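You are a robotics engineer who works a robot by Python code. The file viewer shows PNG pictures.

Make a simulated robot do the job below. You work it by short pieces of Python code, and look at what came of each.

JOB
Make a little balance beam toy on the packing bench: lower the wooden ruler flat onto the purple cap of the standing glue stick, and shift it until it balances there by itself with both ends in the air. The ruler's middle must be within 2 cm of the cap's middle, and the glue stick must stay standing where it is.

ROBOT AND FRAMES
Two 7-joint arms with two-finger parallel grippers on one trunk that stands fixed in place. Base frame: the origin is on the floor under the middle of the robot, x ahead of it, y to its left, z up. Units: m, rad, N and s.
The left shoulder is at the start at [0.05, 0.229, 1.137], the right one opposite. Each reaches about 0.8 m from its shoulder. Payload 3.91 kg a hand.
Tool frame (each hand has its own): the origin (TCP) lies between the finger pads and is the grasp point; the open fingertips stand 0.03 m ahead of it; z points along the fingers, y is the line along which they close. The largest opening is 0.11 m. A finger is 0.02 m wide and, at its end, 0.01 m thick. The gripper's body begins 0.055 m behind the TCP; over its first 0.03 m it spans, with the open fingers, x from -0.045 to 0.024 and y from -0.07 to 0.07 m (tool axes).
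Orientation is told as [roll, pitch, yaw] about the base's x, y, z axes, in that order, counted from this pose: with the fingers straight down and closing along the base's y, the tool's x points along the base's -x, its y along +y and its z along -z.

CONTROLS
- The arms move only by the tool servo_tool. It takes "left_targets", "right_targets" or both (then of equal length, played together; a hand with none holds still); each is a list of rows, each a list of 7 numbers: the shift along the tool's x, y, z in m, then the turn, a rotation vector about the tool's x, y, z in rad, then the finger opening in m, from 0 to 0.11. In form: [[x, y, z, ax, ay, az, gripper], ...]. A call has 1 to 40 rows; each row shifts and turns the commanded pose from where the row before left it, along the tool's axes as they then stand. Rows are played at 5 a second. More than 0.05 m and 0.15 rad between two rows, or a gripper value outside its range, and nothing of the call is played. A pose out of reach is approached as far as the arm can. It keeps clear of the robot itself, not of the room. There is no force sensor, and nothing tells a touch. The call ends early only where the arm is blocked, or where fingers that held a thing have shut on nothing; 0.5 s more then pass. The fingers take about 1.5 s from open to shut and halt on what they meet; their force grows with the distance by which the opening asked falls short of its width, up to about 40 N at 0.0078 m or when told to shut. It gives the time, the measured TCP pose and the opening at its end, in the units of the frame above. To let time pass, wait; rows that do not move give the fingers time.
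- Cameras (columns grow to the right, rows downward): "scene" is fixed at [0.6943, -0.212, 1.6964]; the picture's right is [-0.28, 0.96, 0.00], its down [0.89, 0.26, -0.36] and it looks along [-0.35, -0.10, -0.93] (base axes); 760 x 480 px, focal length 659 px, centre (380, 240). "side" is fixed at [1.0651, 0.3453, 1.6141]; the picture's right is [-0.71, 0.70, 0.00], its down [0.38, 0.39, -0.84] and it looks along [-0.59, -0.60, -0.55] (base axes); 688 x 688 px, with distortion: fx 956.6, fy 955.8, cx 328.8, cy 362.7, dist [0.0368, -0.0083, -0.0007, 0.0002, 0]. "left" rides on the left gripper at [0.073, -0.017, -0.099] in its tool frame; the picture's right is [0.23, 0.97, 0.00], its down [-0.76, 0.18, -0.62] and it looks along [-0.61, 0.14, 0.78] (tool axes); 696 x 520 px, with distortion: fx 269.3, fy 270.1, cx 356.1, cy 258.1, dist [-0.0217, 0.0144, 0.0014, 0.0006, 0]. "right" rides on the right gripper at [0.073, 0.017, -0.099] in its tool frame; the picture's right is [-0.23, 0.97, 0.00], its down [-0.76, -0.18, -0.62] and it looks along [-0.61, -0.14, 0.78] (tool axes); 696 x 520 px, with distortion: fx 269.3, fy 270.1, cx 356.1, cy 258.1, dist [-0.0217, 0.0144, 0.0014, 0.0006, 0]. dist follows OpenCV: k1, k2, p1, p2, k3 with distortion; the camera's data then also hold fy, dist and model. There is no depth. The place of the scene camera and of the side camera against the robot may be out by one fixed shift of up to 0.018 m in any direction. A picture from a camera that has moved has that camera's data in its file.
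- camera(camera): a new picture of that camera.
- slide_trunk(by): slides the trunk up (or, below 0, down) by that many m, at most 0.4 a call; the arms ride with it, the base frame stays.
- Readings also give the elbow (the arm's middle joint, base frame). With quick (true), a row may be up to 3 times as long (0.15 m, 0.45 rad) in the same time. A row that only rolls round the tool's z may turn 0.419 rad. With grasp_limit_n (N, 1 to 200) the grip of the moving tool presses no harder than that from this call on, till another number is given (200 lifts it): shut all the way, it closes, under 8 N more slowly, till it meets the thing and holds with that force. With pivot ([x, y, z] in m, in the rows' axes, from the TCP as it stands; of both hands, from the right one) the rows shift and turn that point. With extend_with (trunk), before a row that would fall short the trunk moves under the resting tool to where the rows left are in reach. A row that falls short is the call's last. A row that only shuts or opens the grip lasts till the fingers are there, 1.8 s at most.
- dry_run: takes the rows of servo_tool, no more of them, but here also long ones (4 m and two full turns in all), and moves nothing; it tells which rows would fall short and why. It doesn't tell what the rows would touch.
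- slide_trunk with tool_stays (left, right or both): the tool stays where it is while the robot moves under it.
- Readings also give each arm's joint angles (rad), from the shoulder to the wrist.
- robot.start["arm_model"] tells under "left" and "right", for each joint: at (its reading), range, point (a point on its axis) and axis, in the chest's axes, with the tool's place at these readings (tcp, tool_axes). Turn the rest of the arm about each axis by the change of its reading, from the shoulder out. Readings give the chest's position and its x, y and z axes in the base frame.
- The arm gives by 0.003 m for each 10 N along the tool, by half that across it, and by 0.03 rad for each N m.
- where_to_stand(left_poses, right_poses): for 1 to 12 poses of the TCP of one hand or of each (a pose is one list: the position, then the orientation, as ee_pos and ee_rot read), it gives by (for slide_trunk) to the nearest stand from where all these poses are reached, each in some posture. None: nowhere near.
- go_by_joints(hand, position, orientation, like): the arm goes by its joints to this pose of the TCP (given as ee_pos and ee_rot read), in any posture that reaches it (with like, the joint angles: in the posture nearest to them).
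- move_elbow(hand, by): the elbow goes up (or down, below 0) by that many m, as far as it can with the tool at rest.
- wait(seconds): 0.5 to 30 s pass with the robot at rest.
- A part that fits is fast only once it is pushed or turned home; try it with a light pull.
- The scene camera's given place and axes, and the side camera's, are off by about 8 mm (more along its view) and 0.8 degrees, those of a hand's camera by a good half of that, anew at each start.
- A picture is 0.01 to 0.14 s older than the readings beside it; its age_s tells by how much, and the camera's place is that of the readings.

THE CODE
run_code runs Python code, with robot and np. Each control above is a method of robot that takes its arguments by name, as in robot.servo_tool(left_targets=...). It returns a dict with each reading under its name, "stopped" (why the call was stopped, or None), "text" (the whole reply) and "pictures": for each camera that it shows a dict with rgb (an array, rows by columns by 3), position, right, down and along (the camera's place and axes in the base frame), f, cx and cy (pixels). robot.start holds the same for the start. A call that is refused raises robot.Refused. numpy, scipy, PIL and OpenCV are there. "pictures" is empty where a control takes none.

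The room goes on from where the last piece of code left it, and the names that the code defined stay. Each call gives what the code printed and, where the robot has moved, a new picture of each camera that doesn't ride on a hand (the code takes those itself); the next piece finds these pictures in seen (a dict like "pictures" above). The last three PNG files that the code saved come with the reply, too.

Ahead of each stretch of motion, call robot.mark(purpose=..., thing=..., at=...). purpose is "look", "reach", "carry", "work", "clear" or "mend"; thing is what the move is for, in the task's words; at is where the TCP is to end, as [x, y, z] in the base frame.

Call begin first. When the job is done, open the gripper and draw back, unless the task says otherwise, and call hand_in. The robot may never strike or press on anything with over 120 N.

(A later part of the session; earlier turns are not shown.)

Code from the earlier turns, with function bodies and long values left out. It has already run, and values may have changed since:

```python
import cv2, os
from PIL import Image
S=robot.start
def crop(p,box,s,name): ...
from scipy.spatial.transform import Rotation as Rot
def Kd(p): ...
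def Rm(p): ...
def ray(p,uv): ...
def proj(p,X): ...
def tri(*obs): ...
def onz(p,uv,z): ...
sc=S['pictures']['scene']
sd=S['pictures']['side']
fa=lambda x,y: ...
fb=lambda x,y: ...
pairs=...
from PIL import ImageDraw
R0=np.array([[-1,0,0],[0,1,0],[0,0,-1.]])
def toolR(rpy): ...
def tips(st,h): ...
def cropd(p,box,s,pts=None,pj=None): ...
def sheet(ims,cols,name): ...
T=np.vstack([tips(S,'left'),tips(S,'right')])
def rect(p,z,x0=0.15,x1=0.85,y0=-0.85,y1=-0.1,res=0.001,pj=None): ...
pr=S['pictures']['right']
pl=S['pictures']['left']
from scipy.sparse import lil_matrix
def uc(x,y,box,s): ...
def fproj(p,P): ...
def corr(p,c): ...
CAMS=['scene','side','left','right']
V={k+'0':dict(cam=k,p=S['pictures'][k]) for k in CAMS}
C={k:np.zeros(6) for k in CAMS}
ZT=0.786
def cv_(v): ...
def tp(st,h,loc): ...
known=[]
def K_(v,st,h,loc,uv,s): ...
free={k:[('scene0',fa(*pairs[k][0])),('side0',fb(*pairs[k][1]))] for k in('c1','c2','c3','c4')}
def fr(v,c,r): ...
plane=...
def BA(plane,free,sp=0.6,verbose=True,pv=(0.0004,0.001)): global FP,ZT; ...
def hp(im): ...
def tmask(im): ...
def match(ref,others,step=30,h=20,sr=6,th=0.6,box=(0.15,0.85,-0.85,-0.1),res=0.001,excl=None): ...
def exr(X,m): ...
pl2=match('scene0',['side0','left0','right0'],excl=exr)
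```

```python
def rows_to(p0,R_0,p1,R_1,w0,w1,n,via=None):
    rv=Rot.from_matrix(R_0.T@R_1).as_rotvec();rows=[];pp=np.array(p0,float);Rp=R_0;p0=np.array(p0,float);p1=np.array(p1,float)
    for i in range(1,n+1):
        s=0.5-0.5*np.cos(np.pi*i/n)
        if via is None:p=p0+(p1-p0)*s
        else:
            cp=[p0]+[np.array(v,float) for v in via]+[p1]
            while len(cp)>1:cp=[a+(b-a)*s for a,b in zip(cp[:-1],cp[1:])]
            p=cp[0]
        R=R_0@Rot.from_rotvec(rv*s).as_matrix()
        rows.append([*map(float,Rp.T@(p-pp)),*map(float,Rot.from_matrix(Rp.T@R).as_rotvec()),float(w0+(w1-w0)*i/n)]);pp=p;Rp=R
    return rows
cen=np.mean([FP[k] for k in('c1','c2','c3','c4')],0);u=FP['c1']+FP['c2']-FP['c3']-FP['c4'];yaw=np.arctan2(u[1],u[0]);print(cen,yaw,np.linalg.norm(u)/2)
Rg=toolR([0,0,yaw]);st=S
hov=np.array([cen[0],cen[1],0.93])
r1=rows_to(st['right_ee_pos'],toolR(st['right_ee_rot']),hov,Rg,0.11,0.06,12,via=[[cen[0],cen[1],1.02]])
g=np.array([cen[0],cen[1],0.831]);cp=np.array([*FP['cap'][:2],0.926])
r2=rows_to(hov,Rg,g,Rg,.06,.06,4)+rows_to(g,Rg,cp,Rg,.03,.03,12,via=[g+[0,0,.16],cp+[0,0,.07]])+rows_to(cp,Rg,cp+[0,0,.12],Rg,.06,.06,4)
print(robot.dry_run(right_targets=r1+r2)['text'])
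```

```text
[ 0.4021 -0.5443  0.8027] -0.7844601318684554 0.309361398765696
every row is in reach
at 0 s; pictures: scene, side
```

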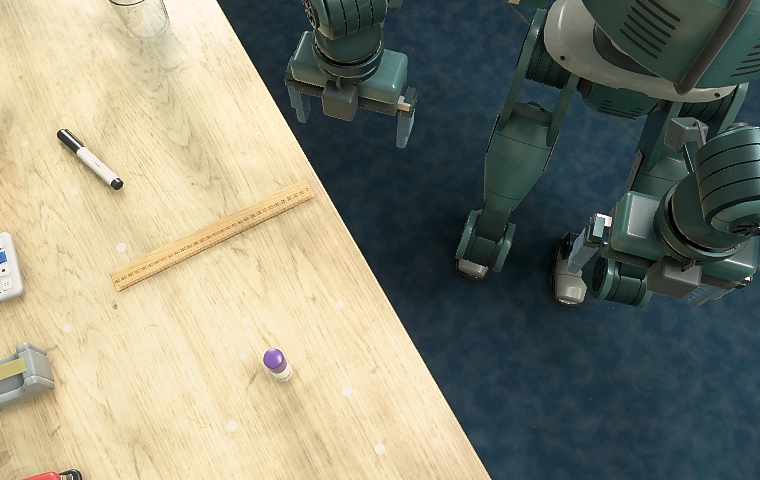

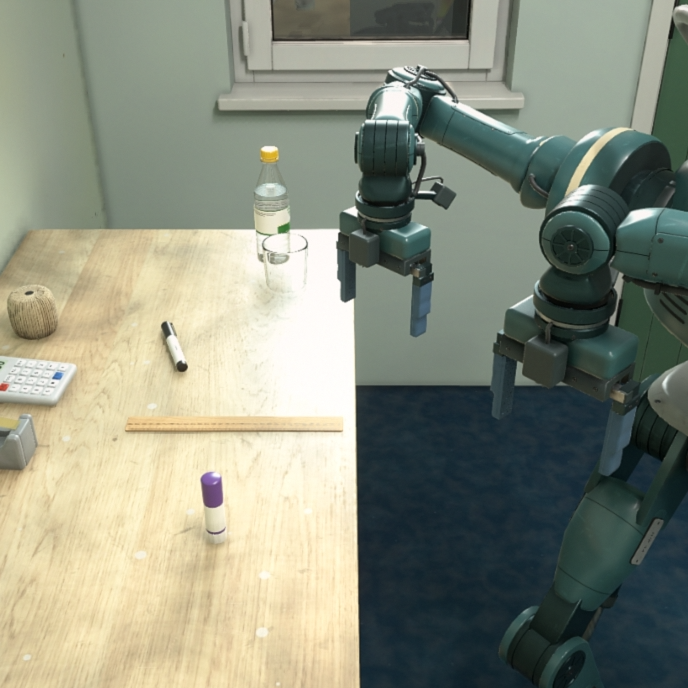

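```python
hov=np.array([cen[0],cen[1],0.91])
r1=rows_to(st['right_ee_pos'],toolR(st['right_ee_rot']),hov,Rg,0.11,0.055,12,via=[[cen[0],cen[1],1.02]])
robot.mark(purpose='reach',thing='wooden ruler',at=[float(cen[0]),float(cen[1]),0.831])
st=robot.servo_tool(right_targets=r1);print(st['text'],st['pictures'].keys())
ST={}
def snap(n,cams=('right','scene','side')):
    for k in cams:
        r=robot.camera(camera=k);V[k+str(n)]=dict(cam=k,p=r['pictures'][k])
    ST[n]=r if 'right_ee_pos' in r else st
snap(1)
print(ST[1]['text'])
Image.fromarray(V['right1']['p']['rgb']).resize((1392,1040),Image.BICUBIC).save('r.png')
for n,s_ in((0,S),(1,ST[1])):
    p=V['right%d'%n]['p'];R=toolR(s_['right_ee_rot']);print(R.T@(p['position']-s_['right_ee_pos']),(Rm(p)@R).ravel())
```

```text
t: 2.8
left_ee_pos: [0.4158, -0.0282, 1.0961]
left_ee_rot: [0.0, 0.001, 0.0]
left_width: 0.11
left_joint angles: [2.08, 0.157, -1.723, 1.515, -1.066, 1.541, -1.831]
left_elbow: [0.3237, 0.2595, 1.2861]
right_ee_pos: [0.4045, -0.5441, 0.9085]
right_ee_rot: [-0.003, 0.001, -0.777]
right_width: 0.0557
right_joint angles: [-0.618, 1.888, 0.215, 1.492, -1.26, 1.182, -2.37]
right_elbow: [0.1254, -0.525, 1.2064]
right joints allow a turn about the tool's z of: [5.934, -0.524]
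trunk travel left (down, up): [-0.357, 0.146]
chest position: [0.0007, -0.0012, 1.1374]
chest axes: [[1.0, 0.0, -0.0001], [0.0, 1.0, 0.0], [0.0001, 0.0, 1.0]] dict_keys([])
t: 2.8
left_ee_pos: [0.4158, -0.0282, 1.0961]
left_ee_rot: [0.0, 0.001, 0.0]
left_width: 0.11
left_joint angles: [2.08, 0.157, -1.723, 1.515, -1.066, 1.541, -1.831]
left_elbow: [0.3237, 0.2595, 1.2861]
right_ee_pos: [0.4045, -0.5441, 0.9085]
right_ee_rot: [-0.003, 0.001, -0.777]
right_width: 0.0557
right_joint angles: [-0.618, 1.888, 0.215, 1.492, -1.26, 1.182, -2.37]
right_elbow: [0.1254, -0.525, 1.2064]
right joints allow a turn about the tool's z of: [5.934, -0.524]
trunk travel left (down, up): [-0.357, 0.146]
chest position: [0.0007, -0.0012, 1.1374]
chest axes: [[1.0, 0.0, -0.0001], [0.0, 1.0, 0.0], [0.0001, 0.0, 1.0]]
[ 0.0721  0.0172 -0.0967] [-0.2259  0.9741  0.0001 -0.7611 -0.1764 -0.6242 -0.6081 -0.1411  0.7813]
[ 0.072   0.0179 -0.0982] [-0.2298  0.9732 -0.0025 -0.7605 -0.1812 -0.6236 -0.6073 -0.1414  0.7818]
at 3 s; pictures: scene, side, r.png
```

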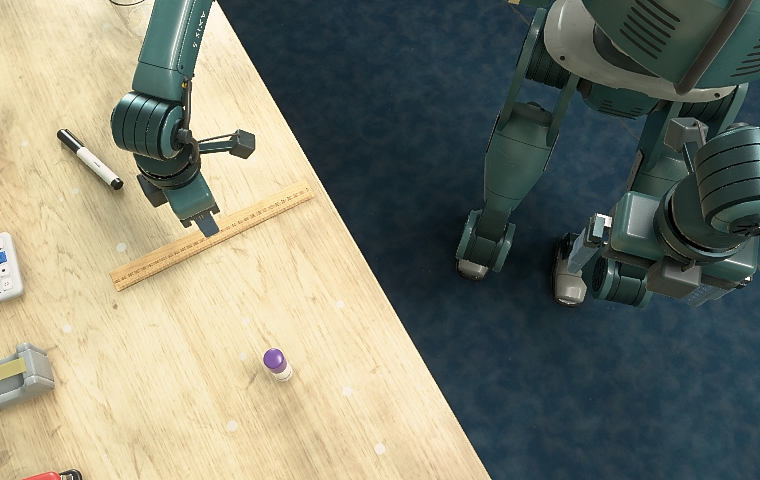

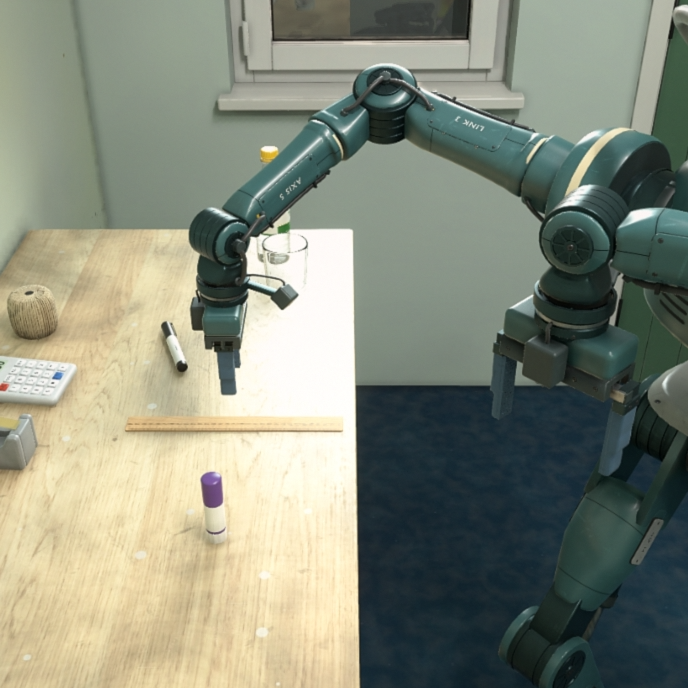

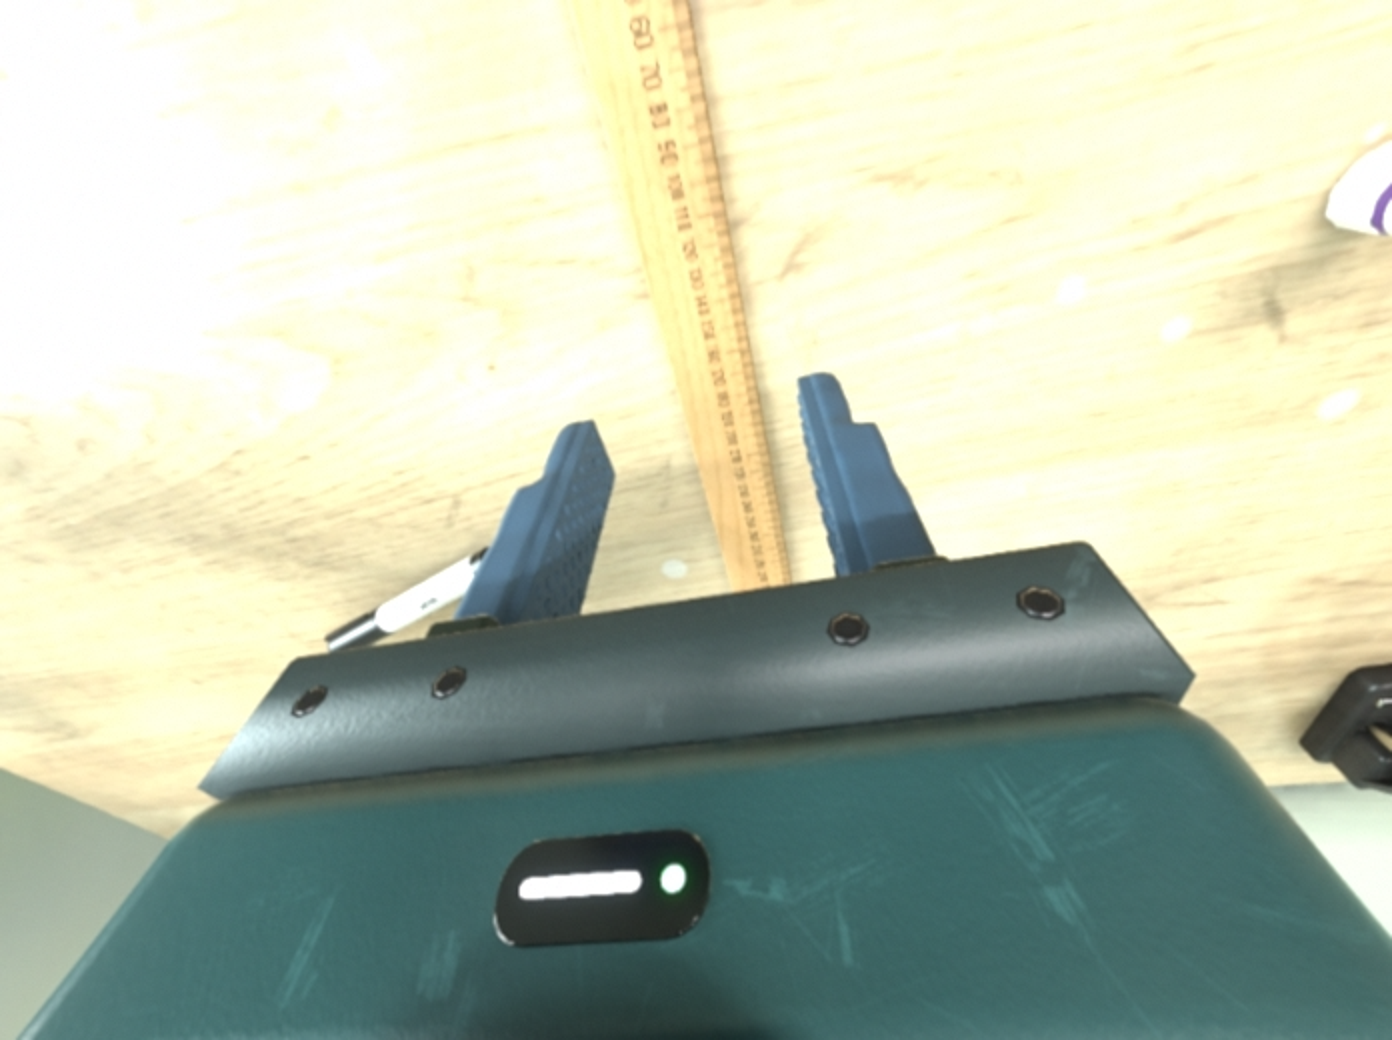

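```python
AM=S['arm_model']['right']
def fk(s_):
    q=np.array(s_['right_joint angles'])-AM['at'];T=np.eye(4)
    for a,pt,d in zip(AM['axis'],AM['point'],q):
        a=np.array(a)/np.linalg.norm(a);R=Rot.from_rotvec(a*d).as_matrix();M=np.eye(4);M[:3,:3]=R;M[:3,3]=pt-R@pt;T=T@M
    p=T[:3,:3]@AM['tcp']+T[:3,3];R=T[:3,:3]@np.array(AM['tool_axes']).T
    return p+s_['chest position'],Rot.from_matrix(R@R0.T).as_euler('xyz')
print(fk(S),S['right_ee_pos'],S['right_ee_rot']);print(fk(ST[1]),ST[1]['right_ee_pos'],ST[1]['right_ee_rot'],ST[1]['right_joint angles'])
pl2=match('scene0',['side0','left0','right0','right1'],excl=exr)
BA(plane+pl2,free,sp=0.4,pv=(0.0008,0.002))
T=tips(ST[1],'right')
sheet([cropd(cv_('right1'),(265,195,325,255),10,T),cropd(cv_('right1'),(380,170,440,230),10,T),cropd(cv_('scene1'),(180,195,240,255),10,T),cropd(cv_('side1'),(198,345,258,405),10,T)],2,'a.png')
sheet([Image.fromarray(rect(cv_(k),ZT+.003,0.26,0.56,-0.69,-0.39,0.0005)) for k in('scene0','side0','right0','right1')],2,'c.png')
```

```text
(array([ 0.2998, -0.3597,  1.0469]), array([ 0.0001,  0.0006, -0.0005])) [0.2985, -0.3589, 1.0472] [0.001, 0.001, -0.001]
(array([ 0.4045, -0.5454,  0.91  ]), array([-0.0019, -0.0009, -0.78  ])) [0.4045, -0.5441, 0.9085] [-0.003, 0.001, -0.777] [-0.618, 1.888, 0.215, 1.492, -1.26, 1.182, -2.37]
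scene0 {'side0': 164, 'left0': 38, 'right0': 91, 'right1': 62}
rms 0.10705798971155212 ZT 0.7993119223475761 0.0007421003424012363
known [ 0.4 -0.6 -0.4 -0.7  1.3  1.1 -0.3  0.4  0.4 -0.2 -0.4 -0.3  0.9 -0.1
 -0.5 -0.8  0.5 -0.6  0.7  0.1 -0.3 -0.5 -0.4 -0.1  0.  -0.4  0.   0.4
 -0.2 -0.3 -0.4  0.3]
scene [-0.0029 -0.0084  0.0078 -0.0034 -0.0049  0.0048] [0.0017 0.0014 0.0014 0.0016 0.002  0.0016]
side [-0.0023 -0.0154 -0.0081  0.0046  0.0083 -0.0056] [0.0017 0.001  0.002  0.0008 0.0015 0.0011]
left [-0.0022  0.001  -0.0015  0.0032  0.0021  0.0052] [0.001  0.001  0.0012 0.0026 0.0026 0.0024]
right [ 0.0022  0.0022 -0.0063  0.0073  0.0007  0.011 ] [0.0007 0.0008 0.0008 0.0018 0.0018 0.0019]
left0 [-0.0001  0.     -0.0001  0.0003  0.0002  0.0004]
right0 [ 0.001   0.0002 -0.0001  0.0005 -0.0002 -0.0003]
right1 [-0.0009 -0.0001 -0.0001  0.0001  0.0003  0.0012]
c1 [ 0.5024 -0.6652  0.8027] [0.0011 0.0015 0.0016]
c2 [ 0.523  -0.6426  0.802 ] [0.001  0.0014 0.0015]
c3 [ 0.3049 -0.4242  0.8023] [0.0012 0.001  0.0016]
c4 [ 0.2816 -0.4466  0.8019] [0.0011 0.001  0.0016]
cap [ 0.5648 -0.3828  0.894 ] [0.0006 0.0007 0.0008]
at 3 s; pictures: a.png, c.png
```

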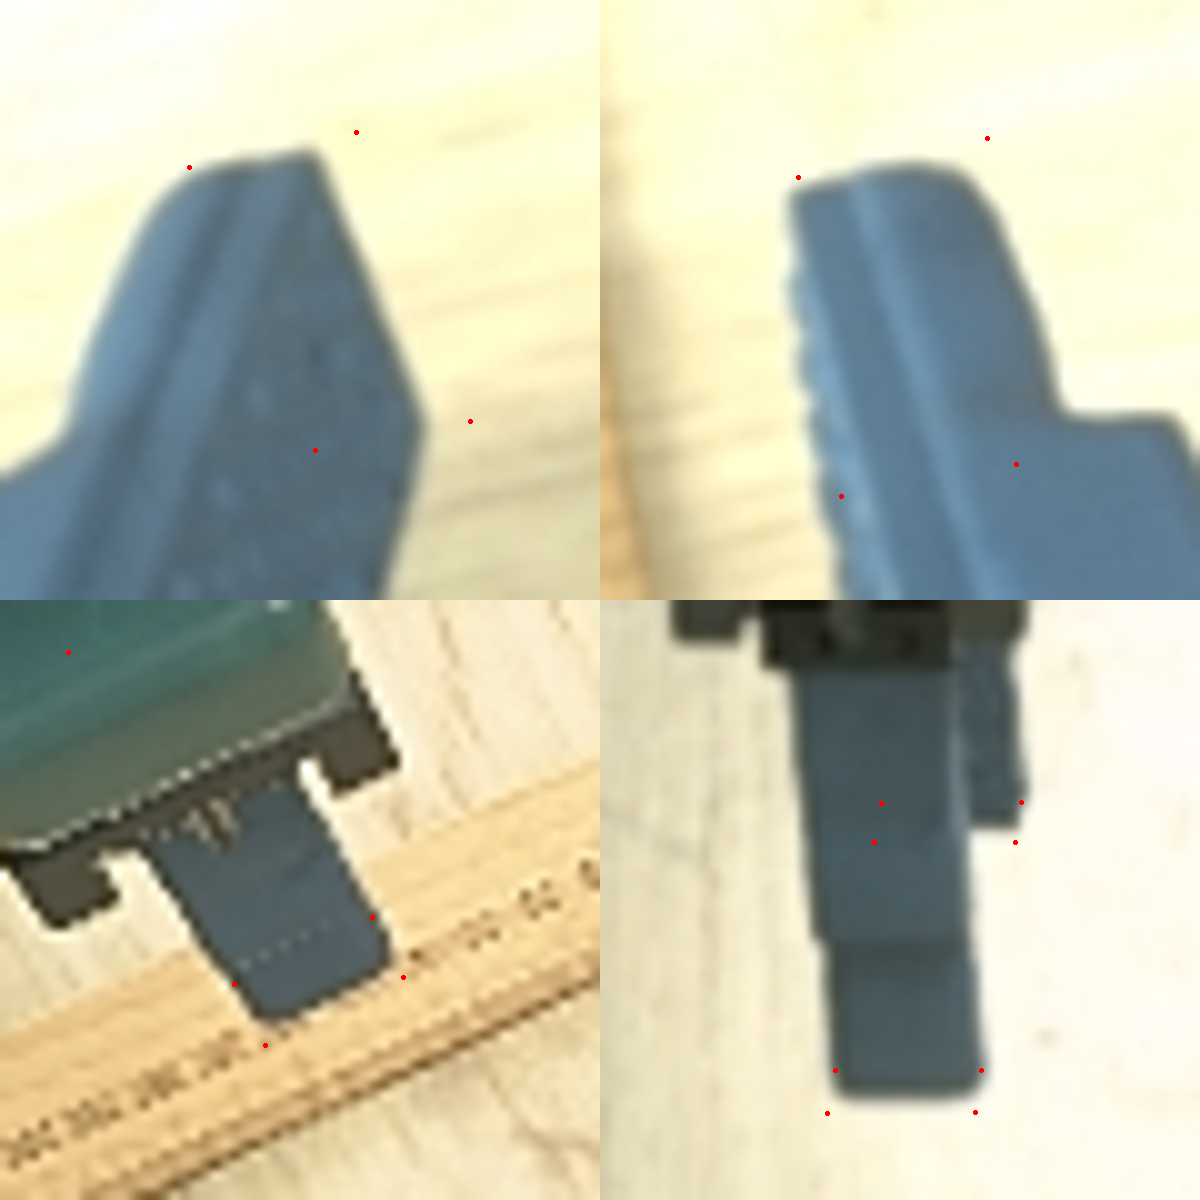

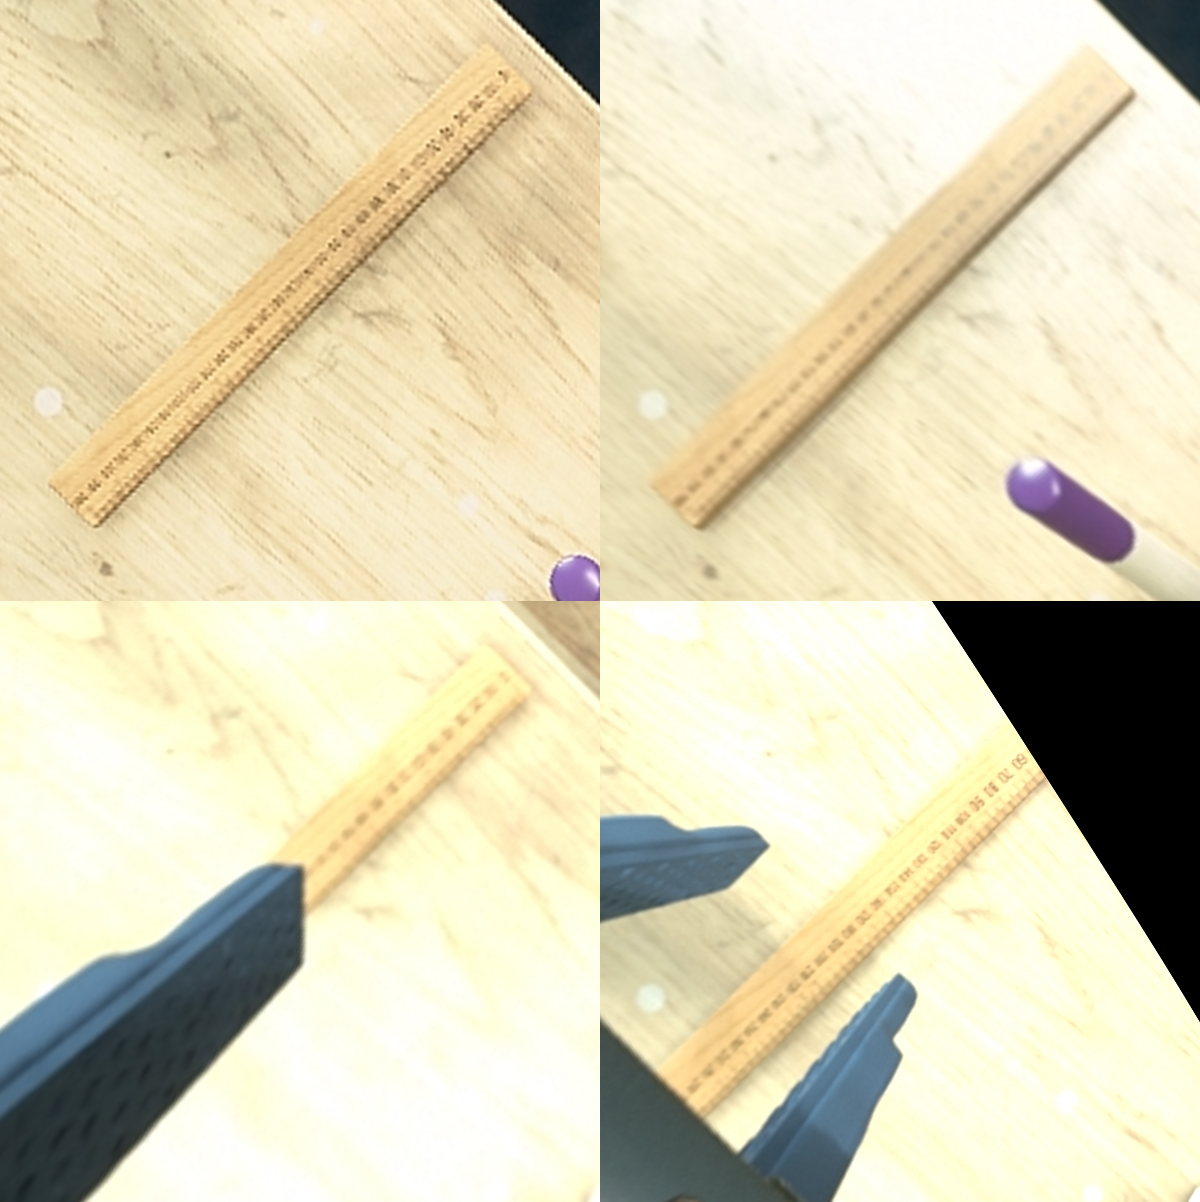

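```python
from scipy.optimize._numdiff import approx_derivative
def mount(h):
    s=1 if h=='right' else -1
    r=np.array([-0.2268*s,0.9739,0]);a=np.array([-0.6075,-0.1412*s,0.7817]);r/=np.linalg.norm(r);a-=r*(a@r);a/=np.linalg.norm(a)
    return np.array([0.073,0.017*s,-0.099]),np.array([r,np.cross(a,r),a])
ST[0]=S
def pose_prior(h,n):
    p=V[h+str(n)]['p'];m,Rc=mount(h);R1=Rm(p).T@Rc;s_=ST[n];R2=toolR(s_[h+'_ee_rot'])
    R=Rot.from_matrix([R1,R2]).mean().as_matrix();return (p['position']-R@m+s_[h+'_ee_pos'])/2,R
TP={}
def handcam(v,p,R,c):
    m,Rc=mount(V[v]['cam']);q=dict(V[v]['p']);q['position']=p+R@m;q['right'],q['down'],q['along']=Rc@R.T;return corr(q,c)
def vn(v): return V[v]['cam'],int(v[len(V[v]['cam']):])
def cv_(v):
    h,n=vn(v)
    if h[0]=='s':return corr(V[v]['p'],C[h])
    return handcam(v,*(TP.get((h,n)) or pose_prior(h,n)),C[h])
kn=[]
def K2(v,h,loc,uv,s):kn.append((v,(h,vn(v)[1]),np.array(loc),np.array(uv),s))
K2('scene0','right',(-.01,-.06,.03),uc(162,315,(275,70),6),.8);K2('scene0','right',(-.01,.06,.03),uc(752,467,(275,70),6),.8)
K2('scene0','left',(-.01,-.06,.03),uc(106,310,(550,210),5),.8);K2('scene0','left',(-.01,.06,.03),uc(716,476,(550,210),5),.8)
K2('side0','right',(-.01,-.055,.03),uc(212,316,(310,250),6),.6);K2('side0','right',(-.01,.055,.03),uc(600,507,(310,250),6),.6)
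K2('side0','left',(-.01,-.055,.03),uc(146,250,(470,370),5),.6);K2('side0','left',(-.01,.055,.03),uc(642,512,(470,370),5),.6)
K2('right0','right',(.01,-.055,.03),uc(329,172,(215,200),9),1);K2('right0','right',(-.01,-.055,.03),uc(457,405,(215,200),9),1)
K2('right0','right',(.01,.055,.03),uc(820-630,170,(430,160),9),1);K2('right0','right',(-.01,.055,.03),uc(826-630,465,(430,160),9),1.5)
K2('left0','left',(.01,-.055,.03),uc(431,820-630,(210,160),9),1);K2('left0','left',(-.01,-.055,.03),uc(429,1110-630,(210,160),9),1.5)
K2('left0','left',(.01,.055,.03),uc(898-630,765-630,(430,210),9),1);K2('left0','left',(-.01,.055,.03),uc(765-630,1000-630,(430,210),9),1)
w=ST[1]['right_width']/2
K2('right1','right',(.01,-w,.03),uc(316,146,(265,195),10),1);K2('right1','right',(-.01,-w,.03),uc(430,420,(265,195),10),1);K2('right1','right',(.01,w,.03),uc(187,187,(380,170),10),1)
K2('side1','right',(.01,-w,.03),uc(421,229,(198,345),10),.5);K2('side1','right',(0,w+.009,.03),uc(308,501,(198,345),10),.7);K2('scene1','right',(0,w+.009,.03),uc(333,399,(180,195),10),.7)
def BA(plane,free,sp=0.4,pv=(0.0007,0.0015),sf=0.5):
    global ZT,FP
    fk_=list(free);npl=len(plane);ob={}
    for i,t in enumerate(plane+[free[k] for k in fk_]):
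        for v,uv in t: ob.setdefault(v,([],[]));ob[v][0].append(i);ob[v][1].append(uv)
    vs=sorted(set(ob)|{k[0] for k in kn});hv=[vn(v) for v in vs if v[0]!='s'];pri=[pose_prior(*k) for k in hv]
    P0=np.array([onz(cv_(t[0][0]),t[0][1],ZT)[:2] for t in plane]);F0=np.array([tri(*[(cv_(v),uv) for v,uv in free[k]])[0] for k in fk_])
    nb=25+6*len(hv)
    x=np.concatenate([np.concatenate([C[k] for k in CAMS]),[ZT],np.zeros(6*len(hv)),P0.ravel(),F0.ravel()])
    def poses(x):return {k:(pri[i][0]+x[25+6*i:28+6*i],Rot.from_rotvec(x[28+6*i:31+6*i]).as_matrix()@pri[i][1]) for i,k in enumerate(hv)}
    def f(x,sparse=False):
        cs={k:x[6*i:6*i+6] for i,k in enumerate(CAMS)};ps=poses(x)
        P=np.vstack([np.c_[x[nb:nb+2*npl].reshape(-1,2),np.full(npl,x[24])],x[nb+2*npl:].reshape(-1,3)])
        q={v:(corr(V[v]['p'],cs[V[v]['cam']]) if v[0]=='s' else handcam(v,*ps[vn(v)],cs[V[v]['cam']])) for v in vs}
        r=[];idx=[]
        for v in ob:
            e=(fproj(q[v],P[ob[v][0]])-np.array(ob[v][1]))/np.where(np.array(ob[v][0])<npl,sp,sf)[:,None];n=np.linalg.norm(e,axis=1,keepdims=True)+1e-9
            r.append((e*np.sqrt(4*np.log1p(n*n/4))/n).ravel());idx+=list(np.repeat(ob[v][0],2))
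        for v,k,loc,uv,s in kn:r.append((fproj(q[v],ps[k][0]+ps[k][1]@loc)[0]-uv)/s)
        for k in CAMS:r.append(cs[k]/np.repeat([0.012,0.012] if k[0]=='s' else [0.004,0.007],3))
        r.append(x[25:nb]/np.tile(np.repeat(pv,3),len(hv)));r=np.concatenate(r)
        return (r,idx) if sparse else r
    r,idx=f(x,True);Sp=lil_matrix((len(r),len(x)),dtype=int);Sp[:,:nb]=1
    for j,i in enumerate(idx):
        if i<npl:Sp[j,nb+2*i:nb+2*i+2]=1
        else:a=nb+2*npl+3*(i-npl);Sp[j,a:a+3]=1
    for it in range(15):
        J=approx_derivative(f,x,method='2-point',abs_step=1e-7,sparsity=Sp);r=f(x);H=(J.T@J).toarray()
        dx=-np.linalg.solve(H+1e-6*np.eye(len(x)),J.T@r);a=1
        while a>1e-3 and (f(x+a*dx)**2).sum()>(r**2).sum():a/=2
        x=x+a*dx
        if abs(a*dx[:nb]).max()<2e-6:break
    Cv=np.linalg.inv(H);sg=np.sqrt(np.diag(Cv));r=f(x)
    for i,k in enumerate(CAMS):C[k]=x[6*i:6*i+6]
    TP.update(poses(x));ZT=x[24];FP=dict(zip(fk_,x[nb+2*npl:].reshape(-1,3)))
    print('rms',np.sqrt((r[:len(idx)]**2).mean())*sp,'ZT',ZT,sg[24]);print('known',r[len(idx):len(idx)+2*len(kn)].round(1));print('right cam',C['right'])
    for i,k in enumerate(hv):
        j=27+6*i;print(k,TP[k][0],Rot.from_matrix(TP[k][1]@R0.T).as_euler('xyz'),'d',x[25+6*i:31+6*i],'tip gap %.4f +- %.4f'%(TP[k][0][2]-.03-ZT,np.sqrt(Cv[j,j]+Cv[24,24]-2*Cv[j,24])))
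    for i,k in enumerate(fk_):print(k,FP[k],sg[nb+2*npl+3*i:][:3])
BA(plane+pl2,free)
print(np.mean([FP[k] for k in('c1','c2','c3','c4')],0))
```

```text
rms 0.10630592823138335 ZT 0.798425441713361 0.000646810252524646
known [ 0.3 -0.5 -0.5 -0.5  1.5  1.1 -0.3  0.5  0.4 -0.3 -0.9 -0.1  1.5 -0.3
 -0.9 -1.   0.9 -1.1  1.4  0.7 -0.6 -0.8 -0.7  0.2  0.3 -1.   0.1  0.7
  0.  -0.6 -0.6  1.   0.8 -0.8  1.1  0.9 -1.  -0.1  0.   0.1 -0.3 -0.8
 -0.7 -0.9]
right cam [ 0.0036  0.0014 -0.0037  0.0078 -0.0008  0.0126]
('left', 0) [ 0.4152 -0.0283  1.0948] [-0.0011  0.0002  0.0008] d [ 0.0002 -0.0006 -0.0006 -0.0004 -0.0002  0.0007] tip gap 0.2664 +- 0.0007
('right', 0) [ 0.2997 -0.3586  1.0459] [0.0003 0.0006 0.    ] d [ 0.0007  0.0002 -0.0001 -0.0006 -0.0001  0.0005] tip gap 0.2175 +- 0.0006
('right', 1) [ 0.4043 -0.5437  0.9088] [-0.0018  0.0008 -0.7788] d [-0.0009  0.0004  0.0007 -0.      0.     -0.0002] tip gap 0.0804 +- 0.0005
c1 [ 0.5037 -0.6639  0.8018] [0.0011 0.0016 0.0019]
c2 [ 0.5242 -0.6413  0.8011] [0.0011 0.0015 0.0018]
c3 [ 0.306  -0.4238  0.8014] [0.0013 0.0012 0.0019]
c4 [ 0.2828 -0.4462  0.8011] [0.0013 0.0012 0.0018]
cap [ 0.5651 -0.3818  0.8929] [0.0007 0.0008 0.0009]
[ 0.4042 -0.5438  0.8014]
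at 3 s; pictures: none, as the robot has not moved
```

```python
p,R=TP[('right',1)]
st=robot.servo_tool(right_targets=rows_to(p,R,[0.4042,-0.5438,p[2]-0.073],Rg,.055,.055,6))
snap(2);print(ST[2]['right_ee_pos'],ST[2]['right_ee_rot'],ST[2]['right_width'],st['stopped'],fk(ST[2]),pose_prior('right',2)[0])
Image.fromarray(V['right2']['p']['rgb']).resize((1392,1040),Image.BICUBIC).save('r.png')
pl2=match('scene0',['side0','left0','right0','right1','right2'],excl=exr)
pl3=match('right1',['right2'],excl=exr,box=(0.25,0.62,-0.72,-0.35),res=0.0005,step=44,h=26,sr=10)
BA(plane+pl2+pl3,free)
print(np.mean([FP[k] for k in('c1','c2','c3','c4')],0))
```

```text
[0.4038, -0.5441, 0.8365] [0.004, -0.002, -0.787] 0.0557 None (array([ 0.4057, -0.5459,  0.8384]), array([ 0.0028, -0.0038, -0.787 ])) [ 0.4052 -0.5437  0.8362]
scene0 {'side0': 163, 'left0': 38, 'right0': 95, 'right1': 61, 'right2': 26}
right1 {'right2': 18}
rms 0.10800047612277569 ZT 0.798268905147243 0.0005588506106611389
known [ 0.2 -0.7 -0.5 -0.6  1.5  1.  -0.3  0.5  0.5 -0.3 -0.8 -0.2  1.5 -0.4
 -0.8 -1.1  1.1 -1.1  1.5  0.7 -0.7 -0.7 -0.8  0.2  0.3 -1.   0.1  0.7
 -0.1 -0.5 -0.7  1.   0.9 -0.8  1.1  0.9 -1.1 -0.1 -0.   0.2 -0.4 -0.7
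 -0.8 -0.9]
right cam [ 0.0036  0.0014 -0.004   0.0077 -0.0011  0.0127]
('left', 0) [ 0.4153 -0.0282  1.0947] [-0.0011  0.0002  0.0009] d [ 0.0002 -0.0005 -0.0007 -0.0003 -0.0002  0.0007] tip gap 0.2664 +- 0.0006
('right', 0) [ 0.2996 -0.3586  1.0457] [0.0007 0.0001 0.0001] d [ 0.0007  0.0002 -0.0003 -0.0002 -0.0005  0.0006] tip gap 0.2175 +- 0.0006
('right', 1) [ 0.4043 -0.5437  0.9085] [-0.0019  0.0008 -0.7789] d [-0.0008  0.0005  0.0004 -0.0001  0.0002 -0.0004] tip gap 0.0802 +- 0.0004
('right', 2) [ 0.4051 -0.5439  0.8368] [ 0.0034 -0.0011 -0.7878] d [-0.     -0.0001  0.0006  0.      0.0005  0.0001] tip gap 0.0085 +- 0.0004
c1 [ 0.5037 -0.6636  0.8016] [0.001  0.0015 0.0018]
c2 [ 0.5243 -0.641   0.8009] [0.001  0.0015 0.0018]
c3 [ 0.306  -0.4237  0.8013] [0.0013 0.0011 0.0018]
c4 [ 0.2828 -0.446   0.801 ] [0.0013 0.0011 0.0018]
cap [ 0.5651 -0.3816  0.8927] [0.0006 0.0007 0.0008]
[ 0.4042 -0.5436  0.8012]
at 4 s; pictures: scene, side, r.png
```

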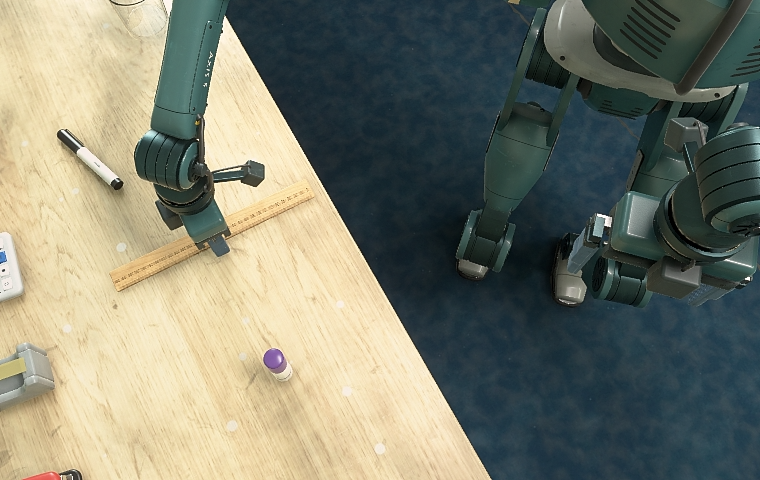

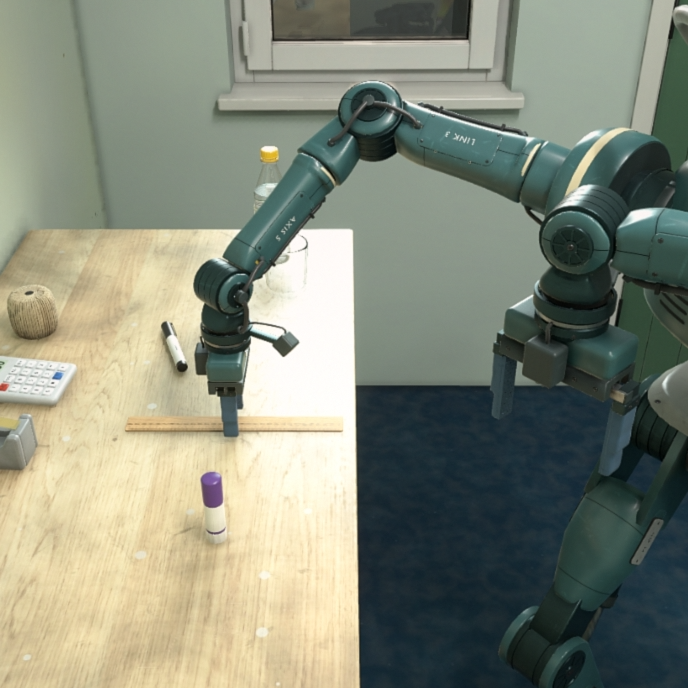

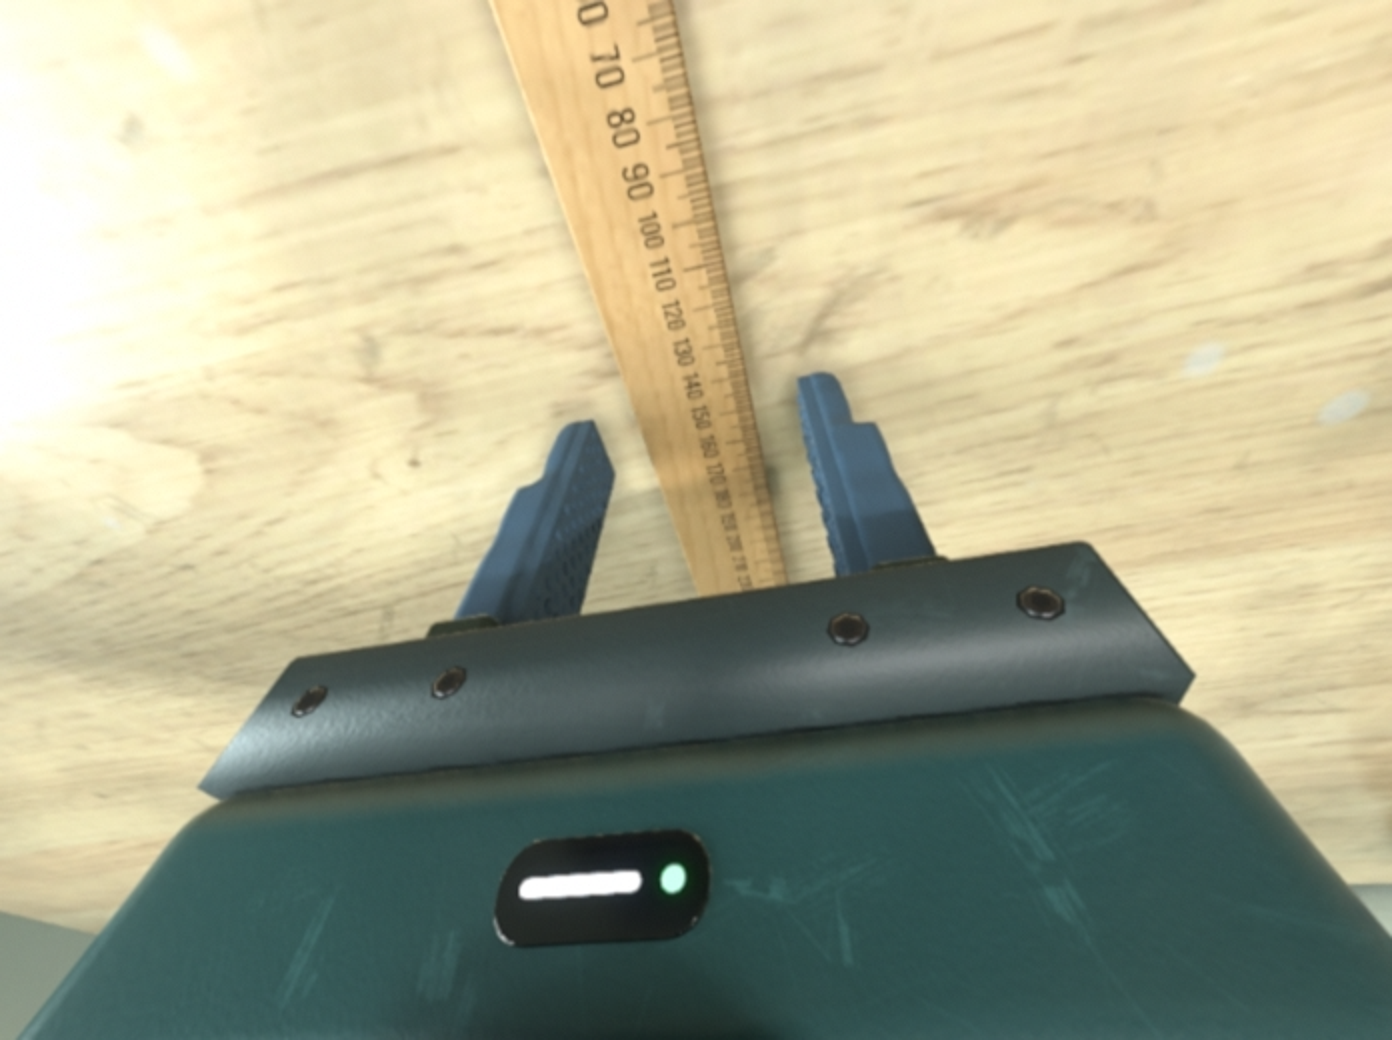

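```python
p,R=TP[('right',2)]
Rh=Rot.from_matrix([R,Rg]).mean().as_matrix()
st=robot.servo_tool(right_targets=rows_to(p,R,[0.4044,-0.5436,p[2]-0.008],Rh,.055,.042,3))
snap(3);print(ST[3]['right_ee_pos'],ST[3]['right_ee_rot'],ST[3]['right_width'],st['stopped'],fk(ST[3]),pose_prior('right',3)[0])
Image.fromarray(V['right3']['p']['rgb']).crop((230,120,490,320)).resize((1300,1000),Image.BICUBIC).save('r.png')
pl4=match('right2',['right3'],excl=exr,box=(0.25,0.62,-0.72,-0.35),res=0.0005,step=44,h=22,sr=10)
BA(plane+pl2+pl3+pl4,free)
```

```text
[0.4047, -0.5433, 0.8302] [0.004, -0.003, -0.787] 0.0427 None (array([ 0.4039, -0.5451,  0.8305]), array([ 0.0025, -0.0035, -0.7868])) [ 0.4048 -0.5439  0.8298]
right2 {'right3': 32}
rms 0.10390613096813502 ZT 0.7983068271335788 0.0005174290695213586
known [ 0.3 -0.7 -0.5 -0.6  1.5  1.  -0.3  0.5  0.6 -0.3 -0.8 -0.2  1.5 -0.3
 -0.9 -1.1  1.1 -1.1  1.5  0.7 -0.7 -0.7 -0.8  0.2  0.4 -1.   0.1  0.6
 -0.1 -0.5 -0.7  1.   0.9 -0.8  1.1  0.9 -1.1 -0.  -0.   0.2 -0.4 -0.7
 -0.8 -0.8]
right cam [ 0.0036  0.0014 -0.004   0.0077 -0.0013  0.0131]
('left', 0) [ 0.4153 -0.0283  1.0948] [-0.0011  0.0002  0.0009] d [ 0.0003 -0.0006 -0.0007 -0.0003 -0.0002  0.0008] tip gap 0.2665 +- 0.0006
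('right', 0) [ 0.2997 -0.3587  1.0458] [0.0007 0.     0.    ] d [ 0.0008  0.0001 -0.0002 -0.0002 -0.0006  0.0006] tip gap 0.2175 +- 0.0006
('right', 1) [ 0.4046 -0.5439  0.9086] [-0.0019  0.0007 -0.779 ] d [-0.0006  0.0003  0.0005 -0.0001  0.     -0.0005] tip gap 0.0803 +- 0.0004
('right', 2) [ 0.4054 -0.5441  0.8369] [ 0.0034 -0.0013 -0.7879] d [ 0.0002 -0.0004  0.0007 -0.      0.0003 -0.0001] tip gap 0.0086 +- 0.0004
('right', 3) [ 0.4042 -0.5433  0.8294] [ 0.0034 -0.0028 -0.7873] d [-0.0006  0.0006 -0.0004  0.0002  0.0004  0.0003] tip gap 0.0011 +- 0.0004
c1 [ 0.504  -0.6638  0.8017] [0.001  0.0015 0.0018]
c2 [ 0.5245 -0.6412  0.801 ] [0.0009 0.0014 0.0018]
c3 [ 0.3061 -0.4239  0.8014] [0.0013 0.0011 0.0018]
c4 [ 0.283  -0.4462  0.801 ] [0.0013 0.0011 0.0018]
cap [ 0.5653 -0.3818  0.8928] [0.0006 0.0007 0.0008]
at 5 s; pictures: scene, side, r.png
```

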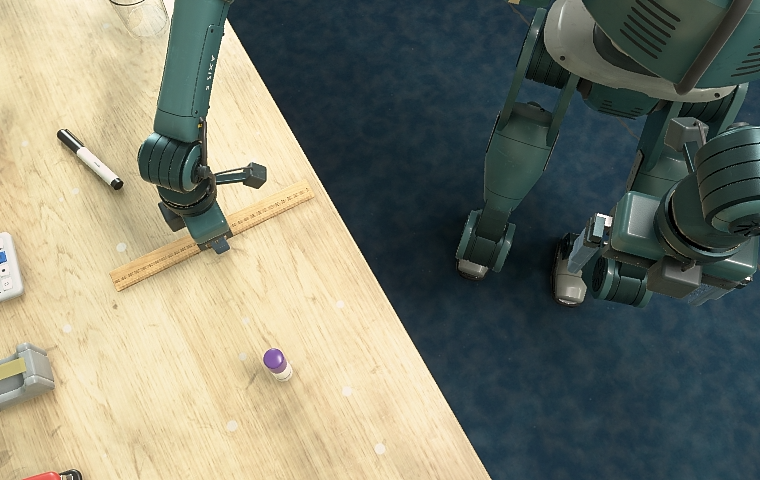

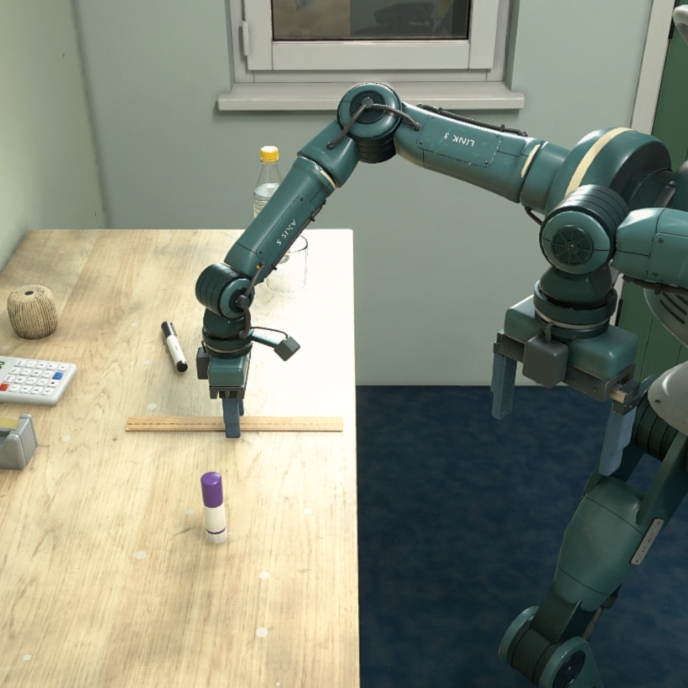

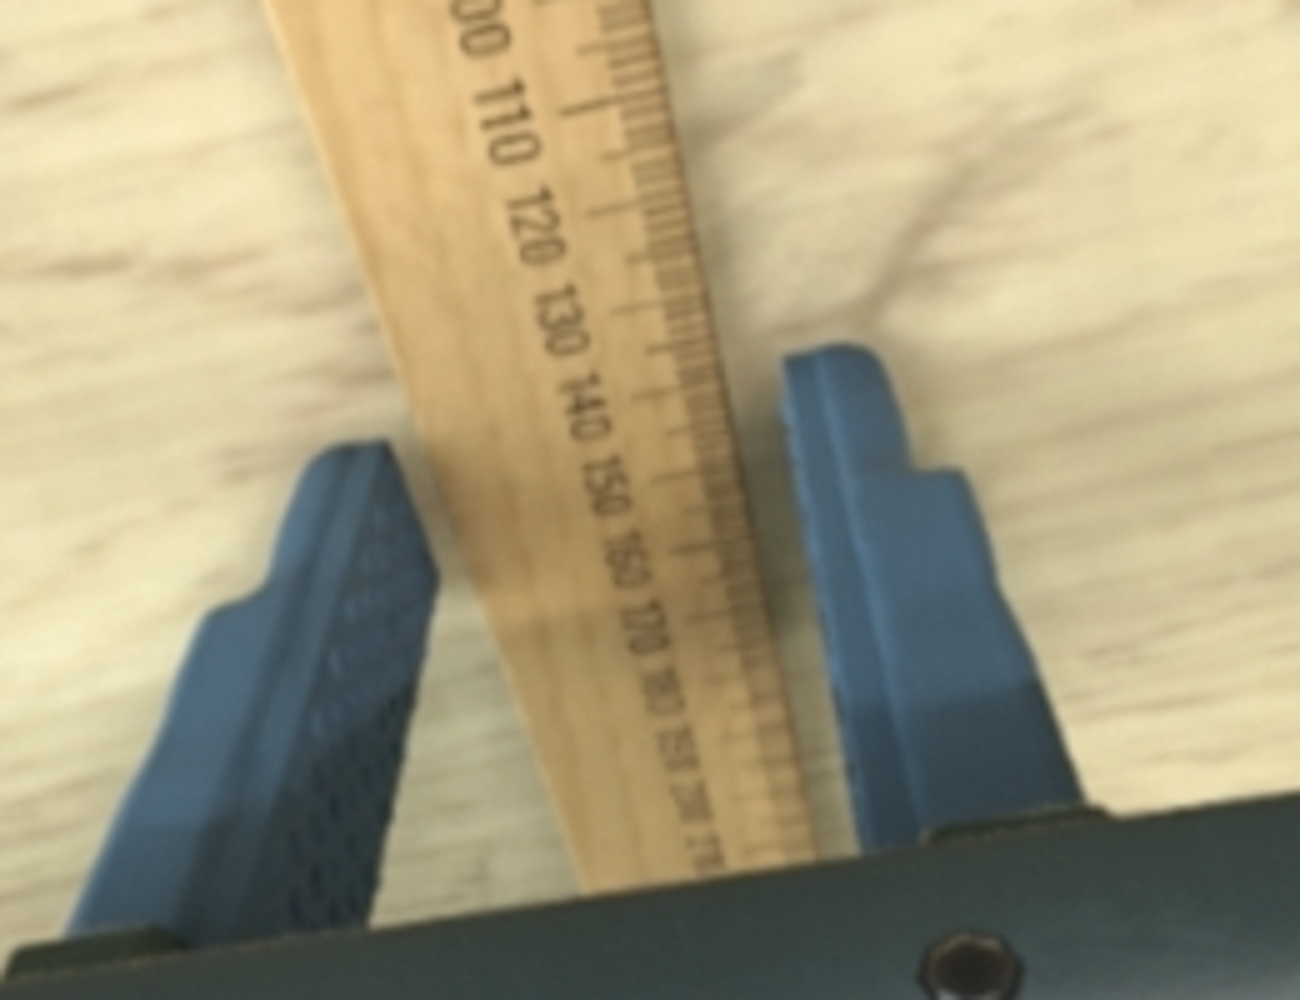

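```python
st=robot.servo_tool(right_targets=[[0,0,0.0007,0,0,0,0.038],[0,0,0,0,0,0,0.0]],grasp_limit_n=14)
snap(4);print(ST[4]['right_ee_pos'],ST[4]['right_ee_rot'],ST[4]['right_width'],st['stopped'],st['t'],fk(ST[4]),pose_prior('right',4)[0])
Image.fromarray(V['right4']['p']['rgb']).crop((230,120,490,320)).resize((1300,1000),Image.BICUBIC).save('r.png')
pl4=match('right2',['right3','right4'],excl=exr,box=(0.25,0.62,-0.72,-0.35),res=0.0005,step=44,h=22,sr=10)
BA(plane+pl2+pl3+pl4,free)
```

```text
[0.4044, -0.5428, 0.8302] [0.004, -0.003, -0.784] 0.0335 None 6.4 (array([ 0.4037, -0.5438,  0.8302]), array([ 0.004 , -0.0011, -0.7845])) [ 0.4044 -0.5431  0.8297]
right2 {'right3': 34, 'right4': 35}
rms 0.10150342629034151 ZT 0.7983510257576695 0.0004927769092423352
known [ 0.3 -0.7 -0.5 -0.6  1.5  1.  -0.3  0.5  0.6 -0.3 -0.8 -0.2  1.5 -0.3
 -0.9 -1.1  1.1 -1.1  1.5  0.7 -0.7 -0.7 -0.8  0.2  0.4 -1.   0.1  0.6
 -0.1 -0.5 -0.7  1.   0.9 -0.8  1.1  0.9 -1.1 -0.   0.   0.2 -0.4 -0.7
 -0.8 -0.8]
right cam [ 0.0036  0.0014 -0.0039  0.0078 -0.0012  0.0132]
('left', 0) [ 0.4153 -0.0283  1.0948] [-0.0011  0.0002  0.0009] d [ 0.0003 -0.0006 -0.0006 -0.0004 -0.0002  0.0008] tip gap 0.2665 +- 0.0006
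('right', 0) [ 0.2998 -0.3587  1.0459] [0.0008 0.     0.0001] d [ 0.0008  0.     -0.0002 -0.0001 -0.0006  0.0006] tip gap 0.2175 +- 0.0005
('right', 1) [ 0.4047 -0.5439  0.9087] [-0.0017  0.0007 -0.7789] d [-0.0005  0.0002  0.0006 -0.     -0.0001 -0.0004] tip gap 0.0803 +- 0.0004
('right', 2) [ 0.4055 -0.5442  0.8369] [ 0.0036 -0.0013 -0.7878] d [ 0.0003 -0.0004  0.0008  0.0001  0.0002  0.0001] tip gap 0.0086 +- 0.0004
('right', 3) [ 0.4043 -0.5434  0.8295] [ 0.0036 -0.0029 -0.7872] d [-0.0005  0.0005 -0.0003  0.0003  0.0002  0.0005] tip gap 0.0011 +- 0.0004
('right', 4) [ 0.404  -0.5428  0.8294] [ 0.0032 -0.0021 -0.7856] d [-0.0003  0.0002 -0.0003 -0.0004  0.0005 -0.0004] tip gap 0.0011 +- 0.0004
c1 [ 0.5041 -0.6639  0.8017] [0.001  0.0015 0.0018]
c2 [ 0.5247 -0.6413  0.801 ] [0.0009 0.0014 0.0017]
c3 [ 0.3062 -0.424   0.8014] [0.0013 0.0011 0.0018]
c4 [ 0.283  -0.4463  0.8011] [0.0012 0.0011 0.0018]
cap [ 0.5654 -0.3818  0.8928] [0.0006 0.0007 0.0008]
at 6 s; pictures: scene, side, r.png
```

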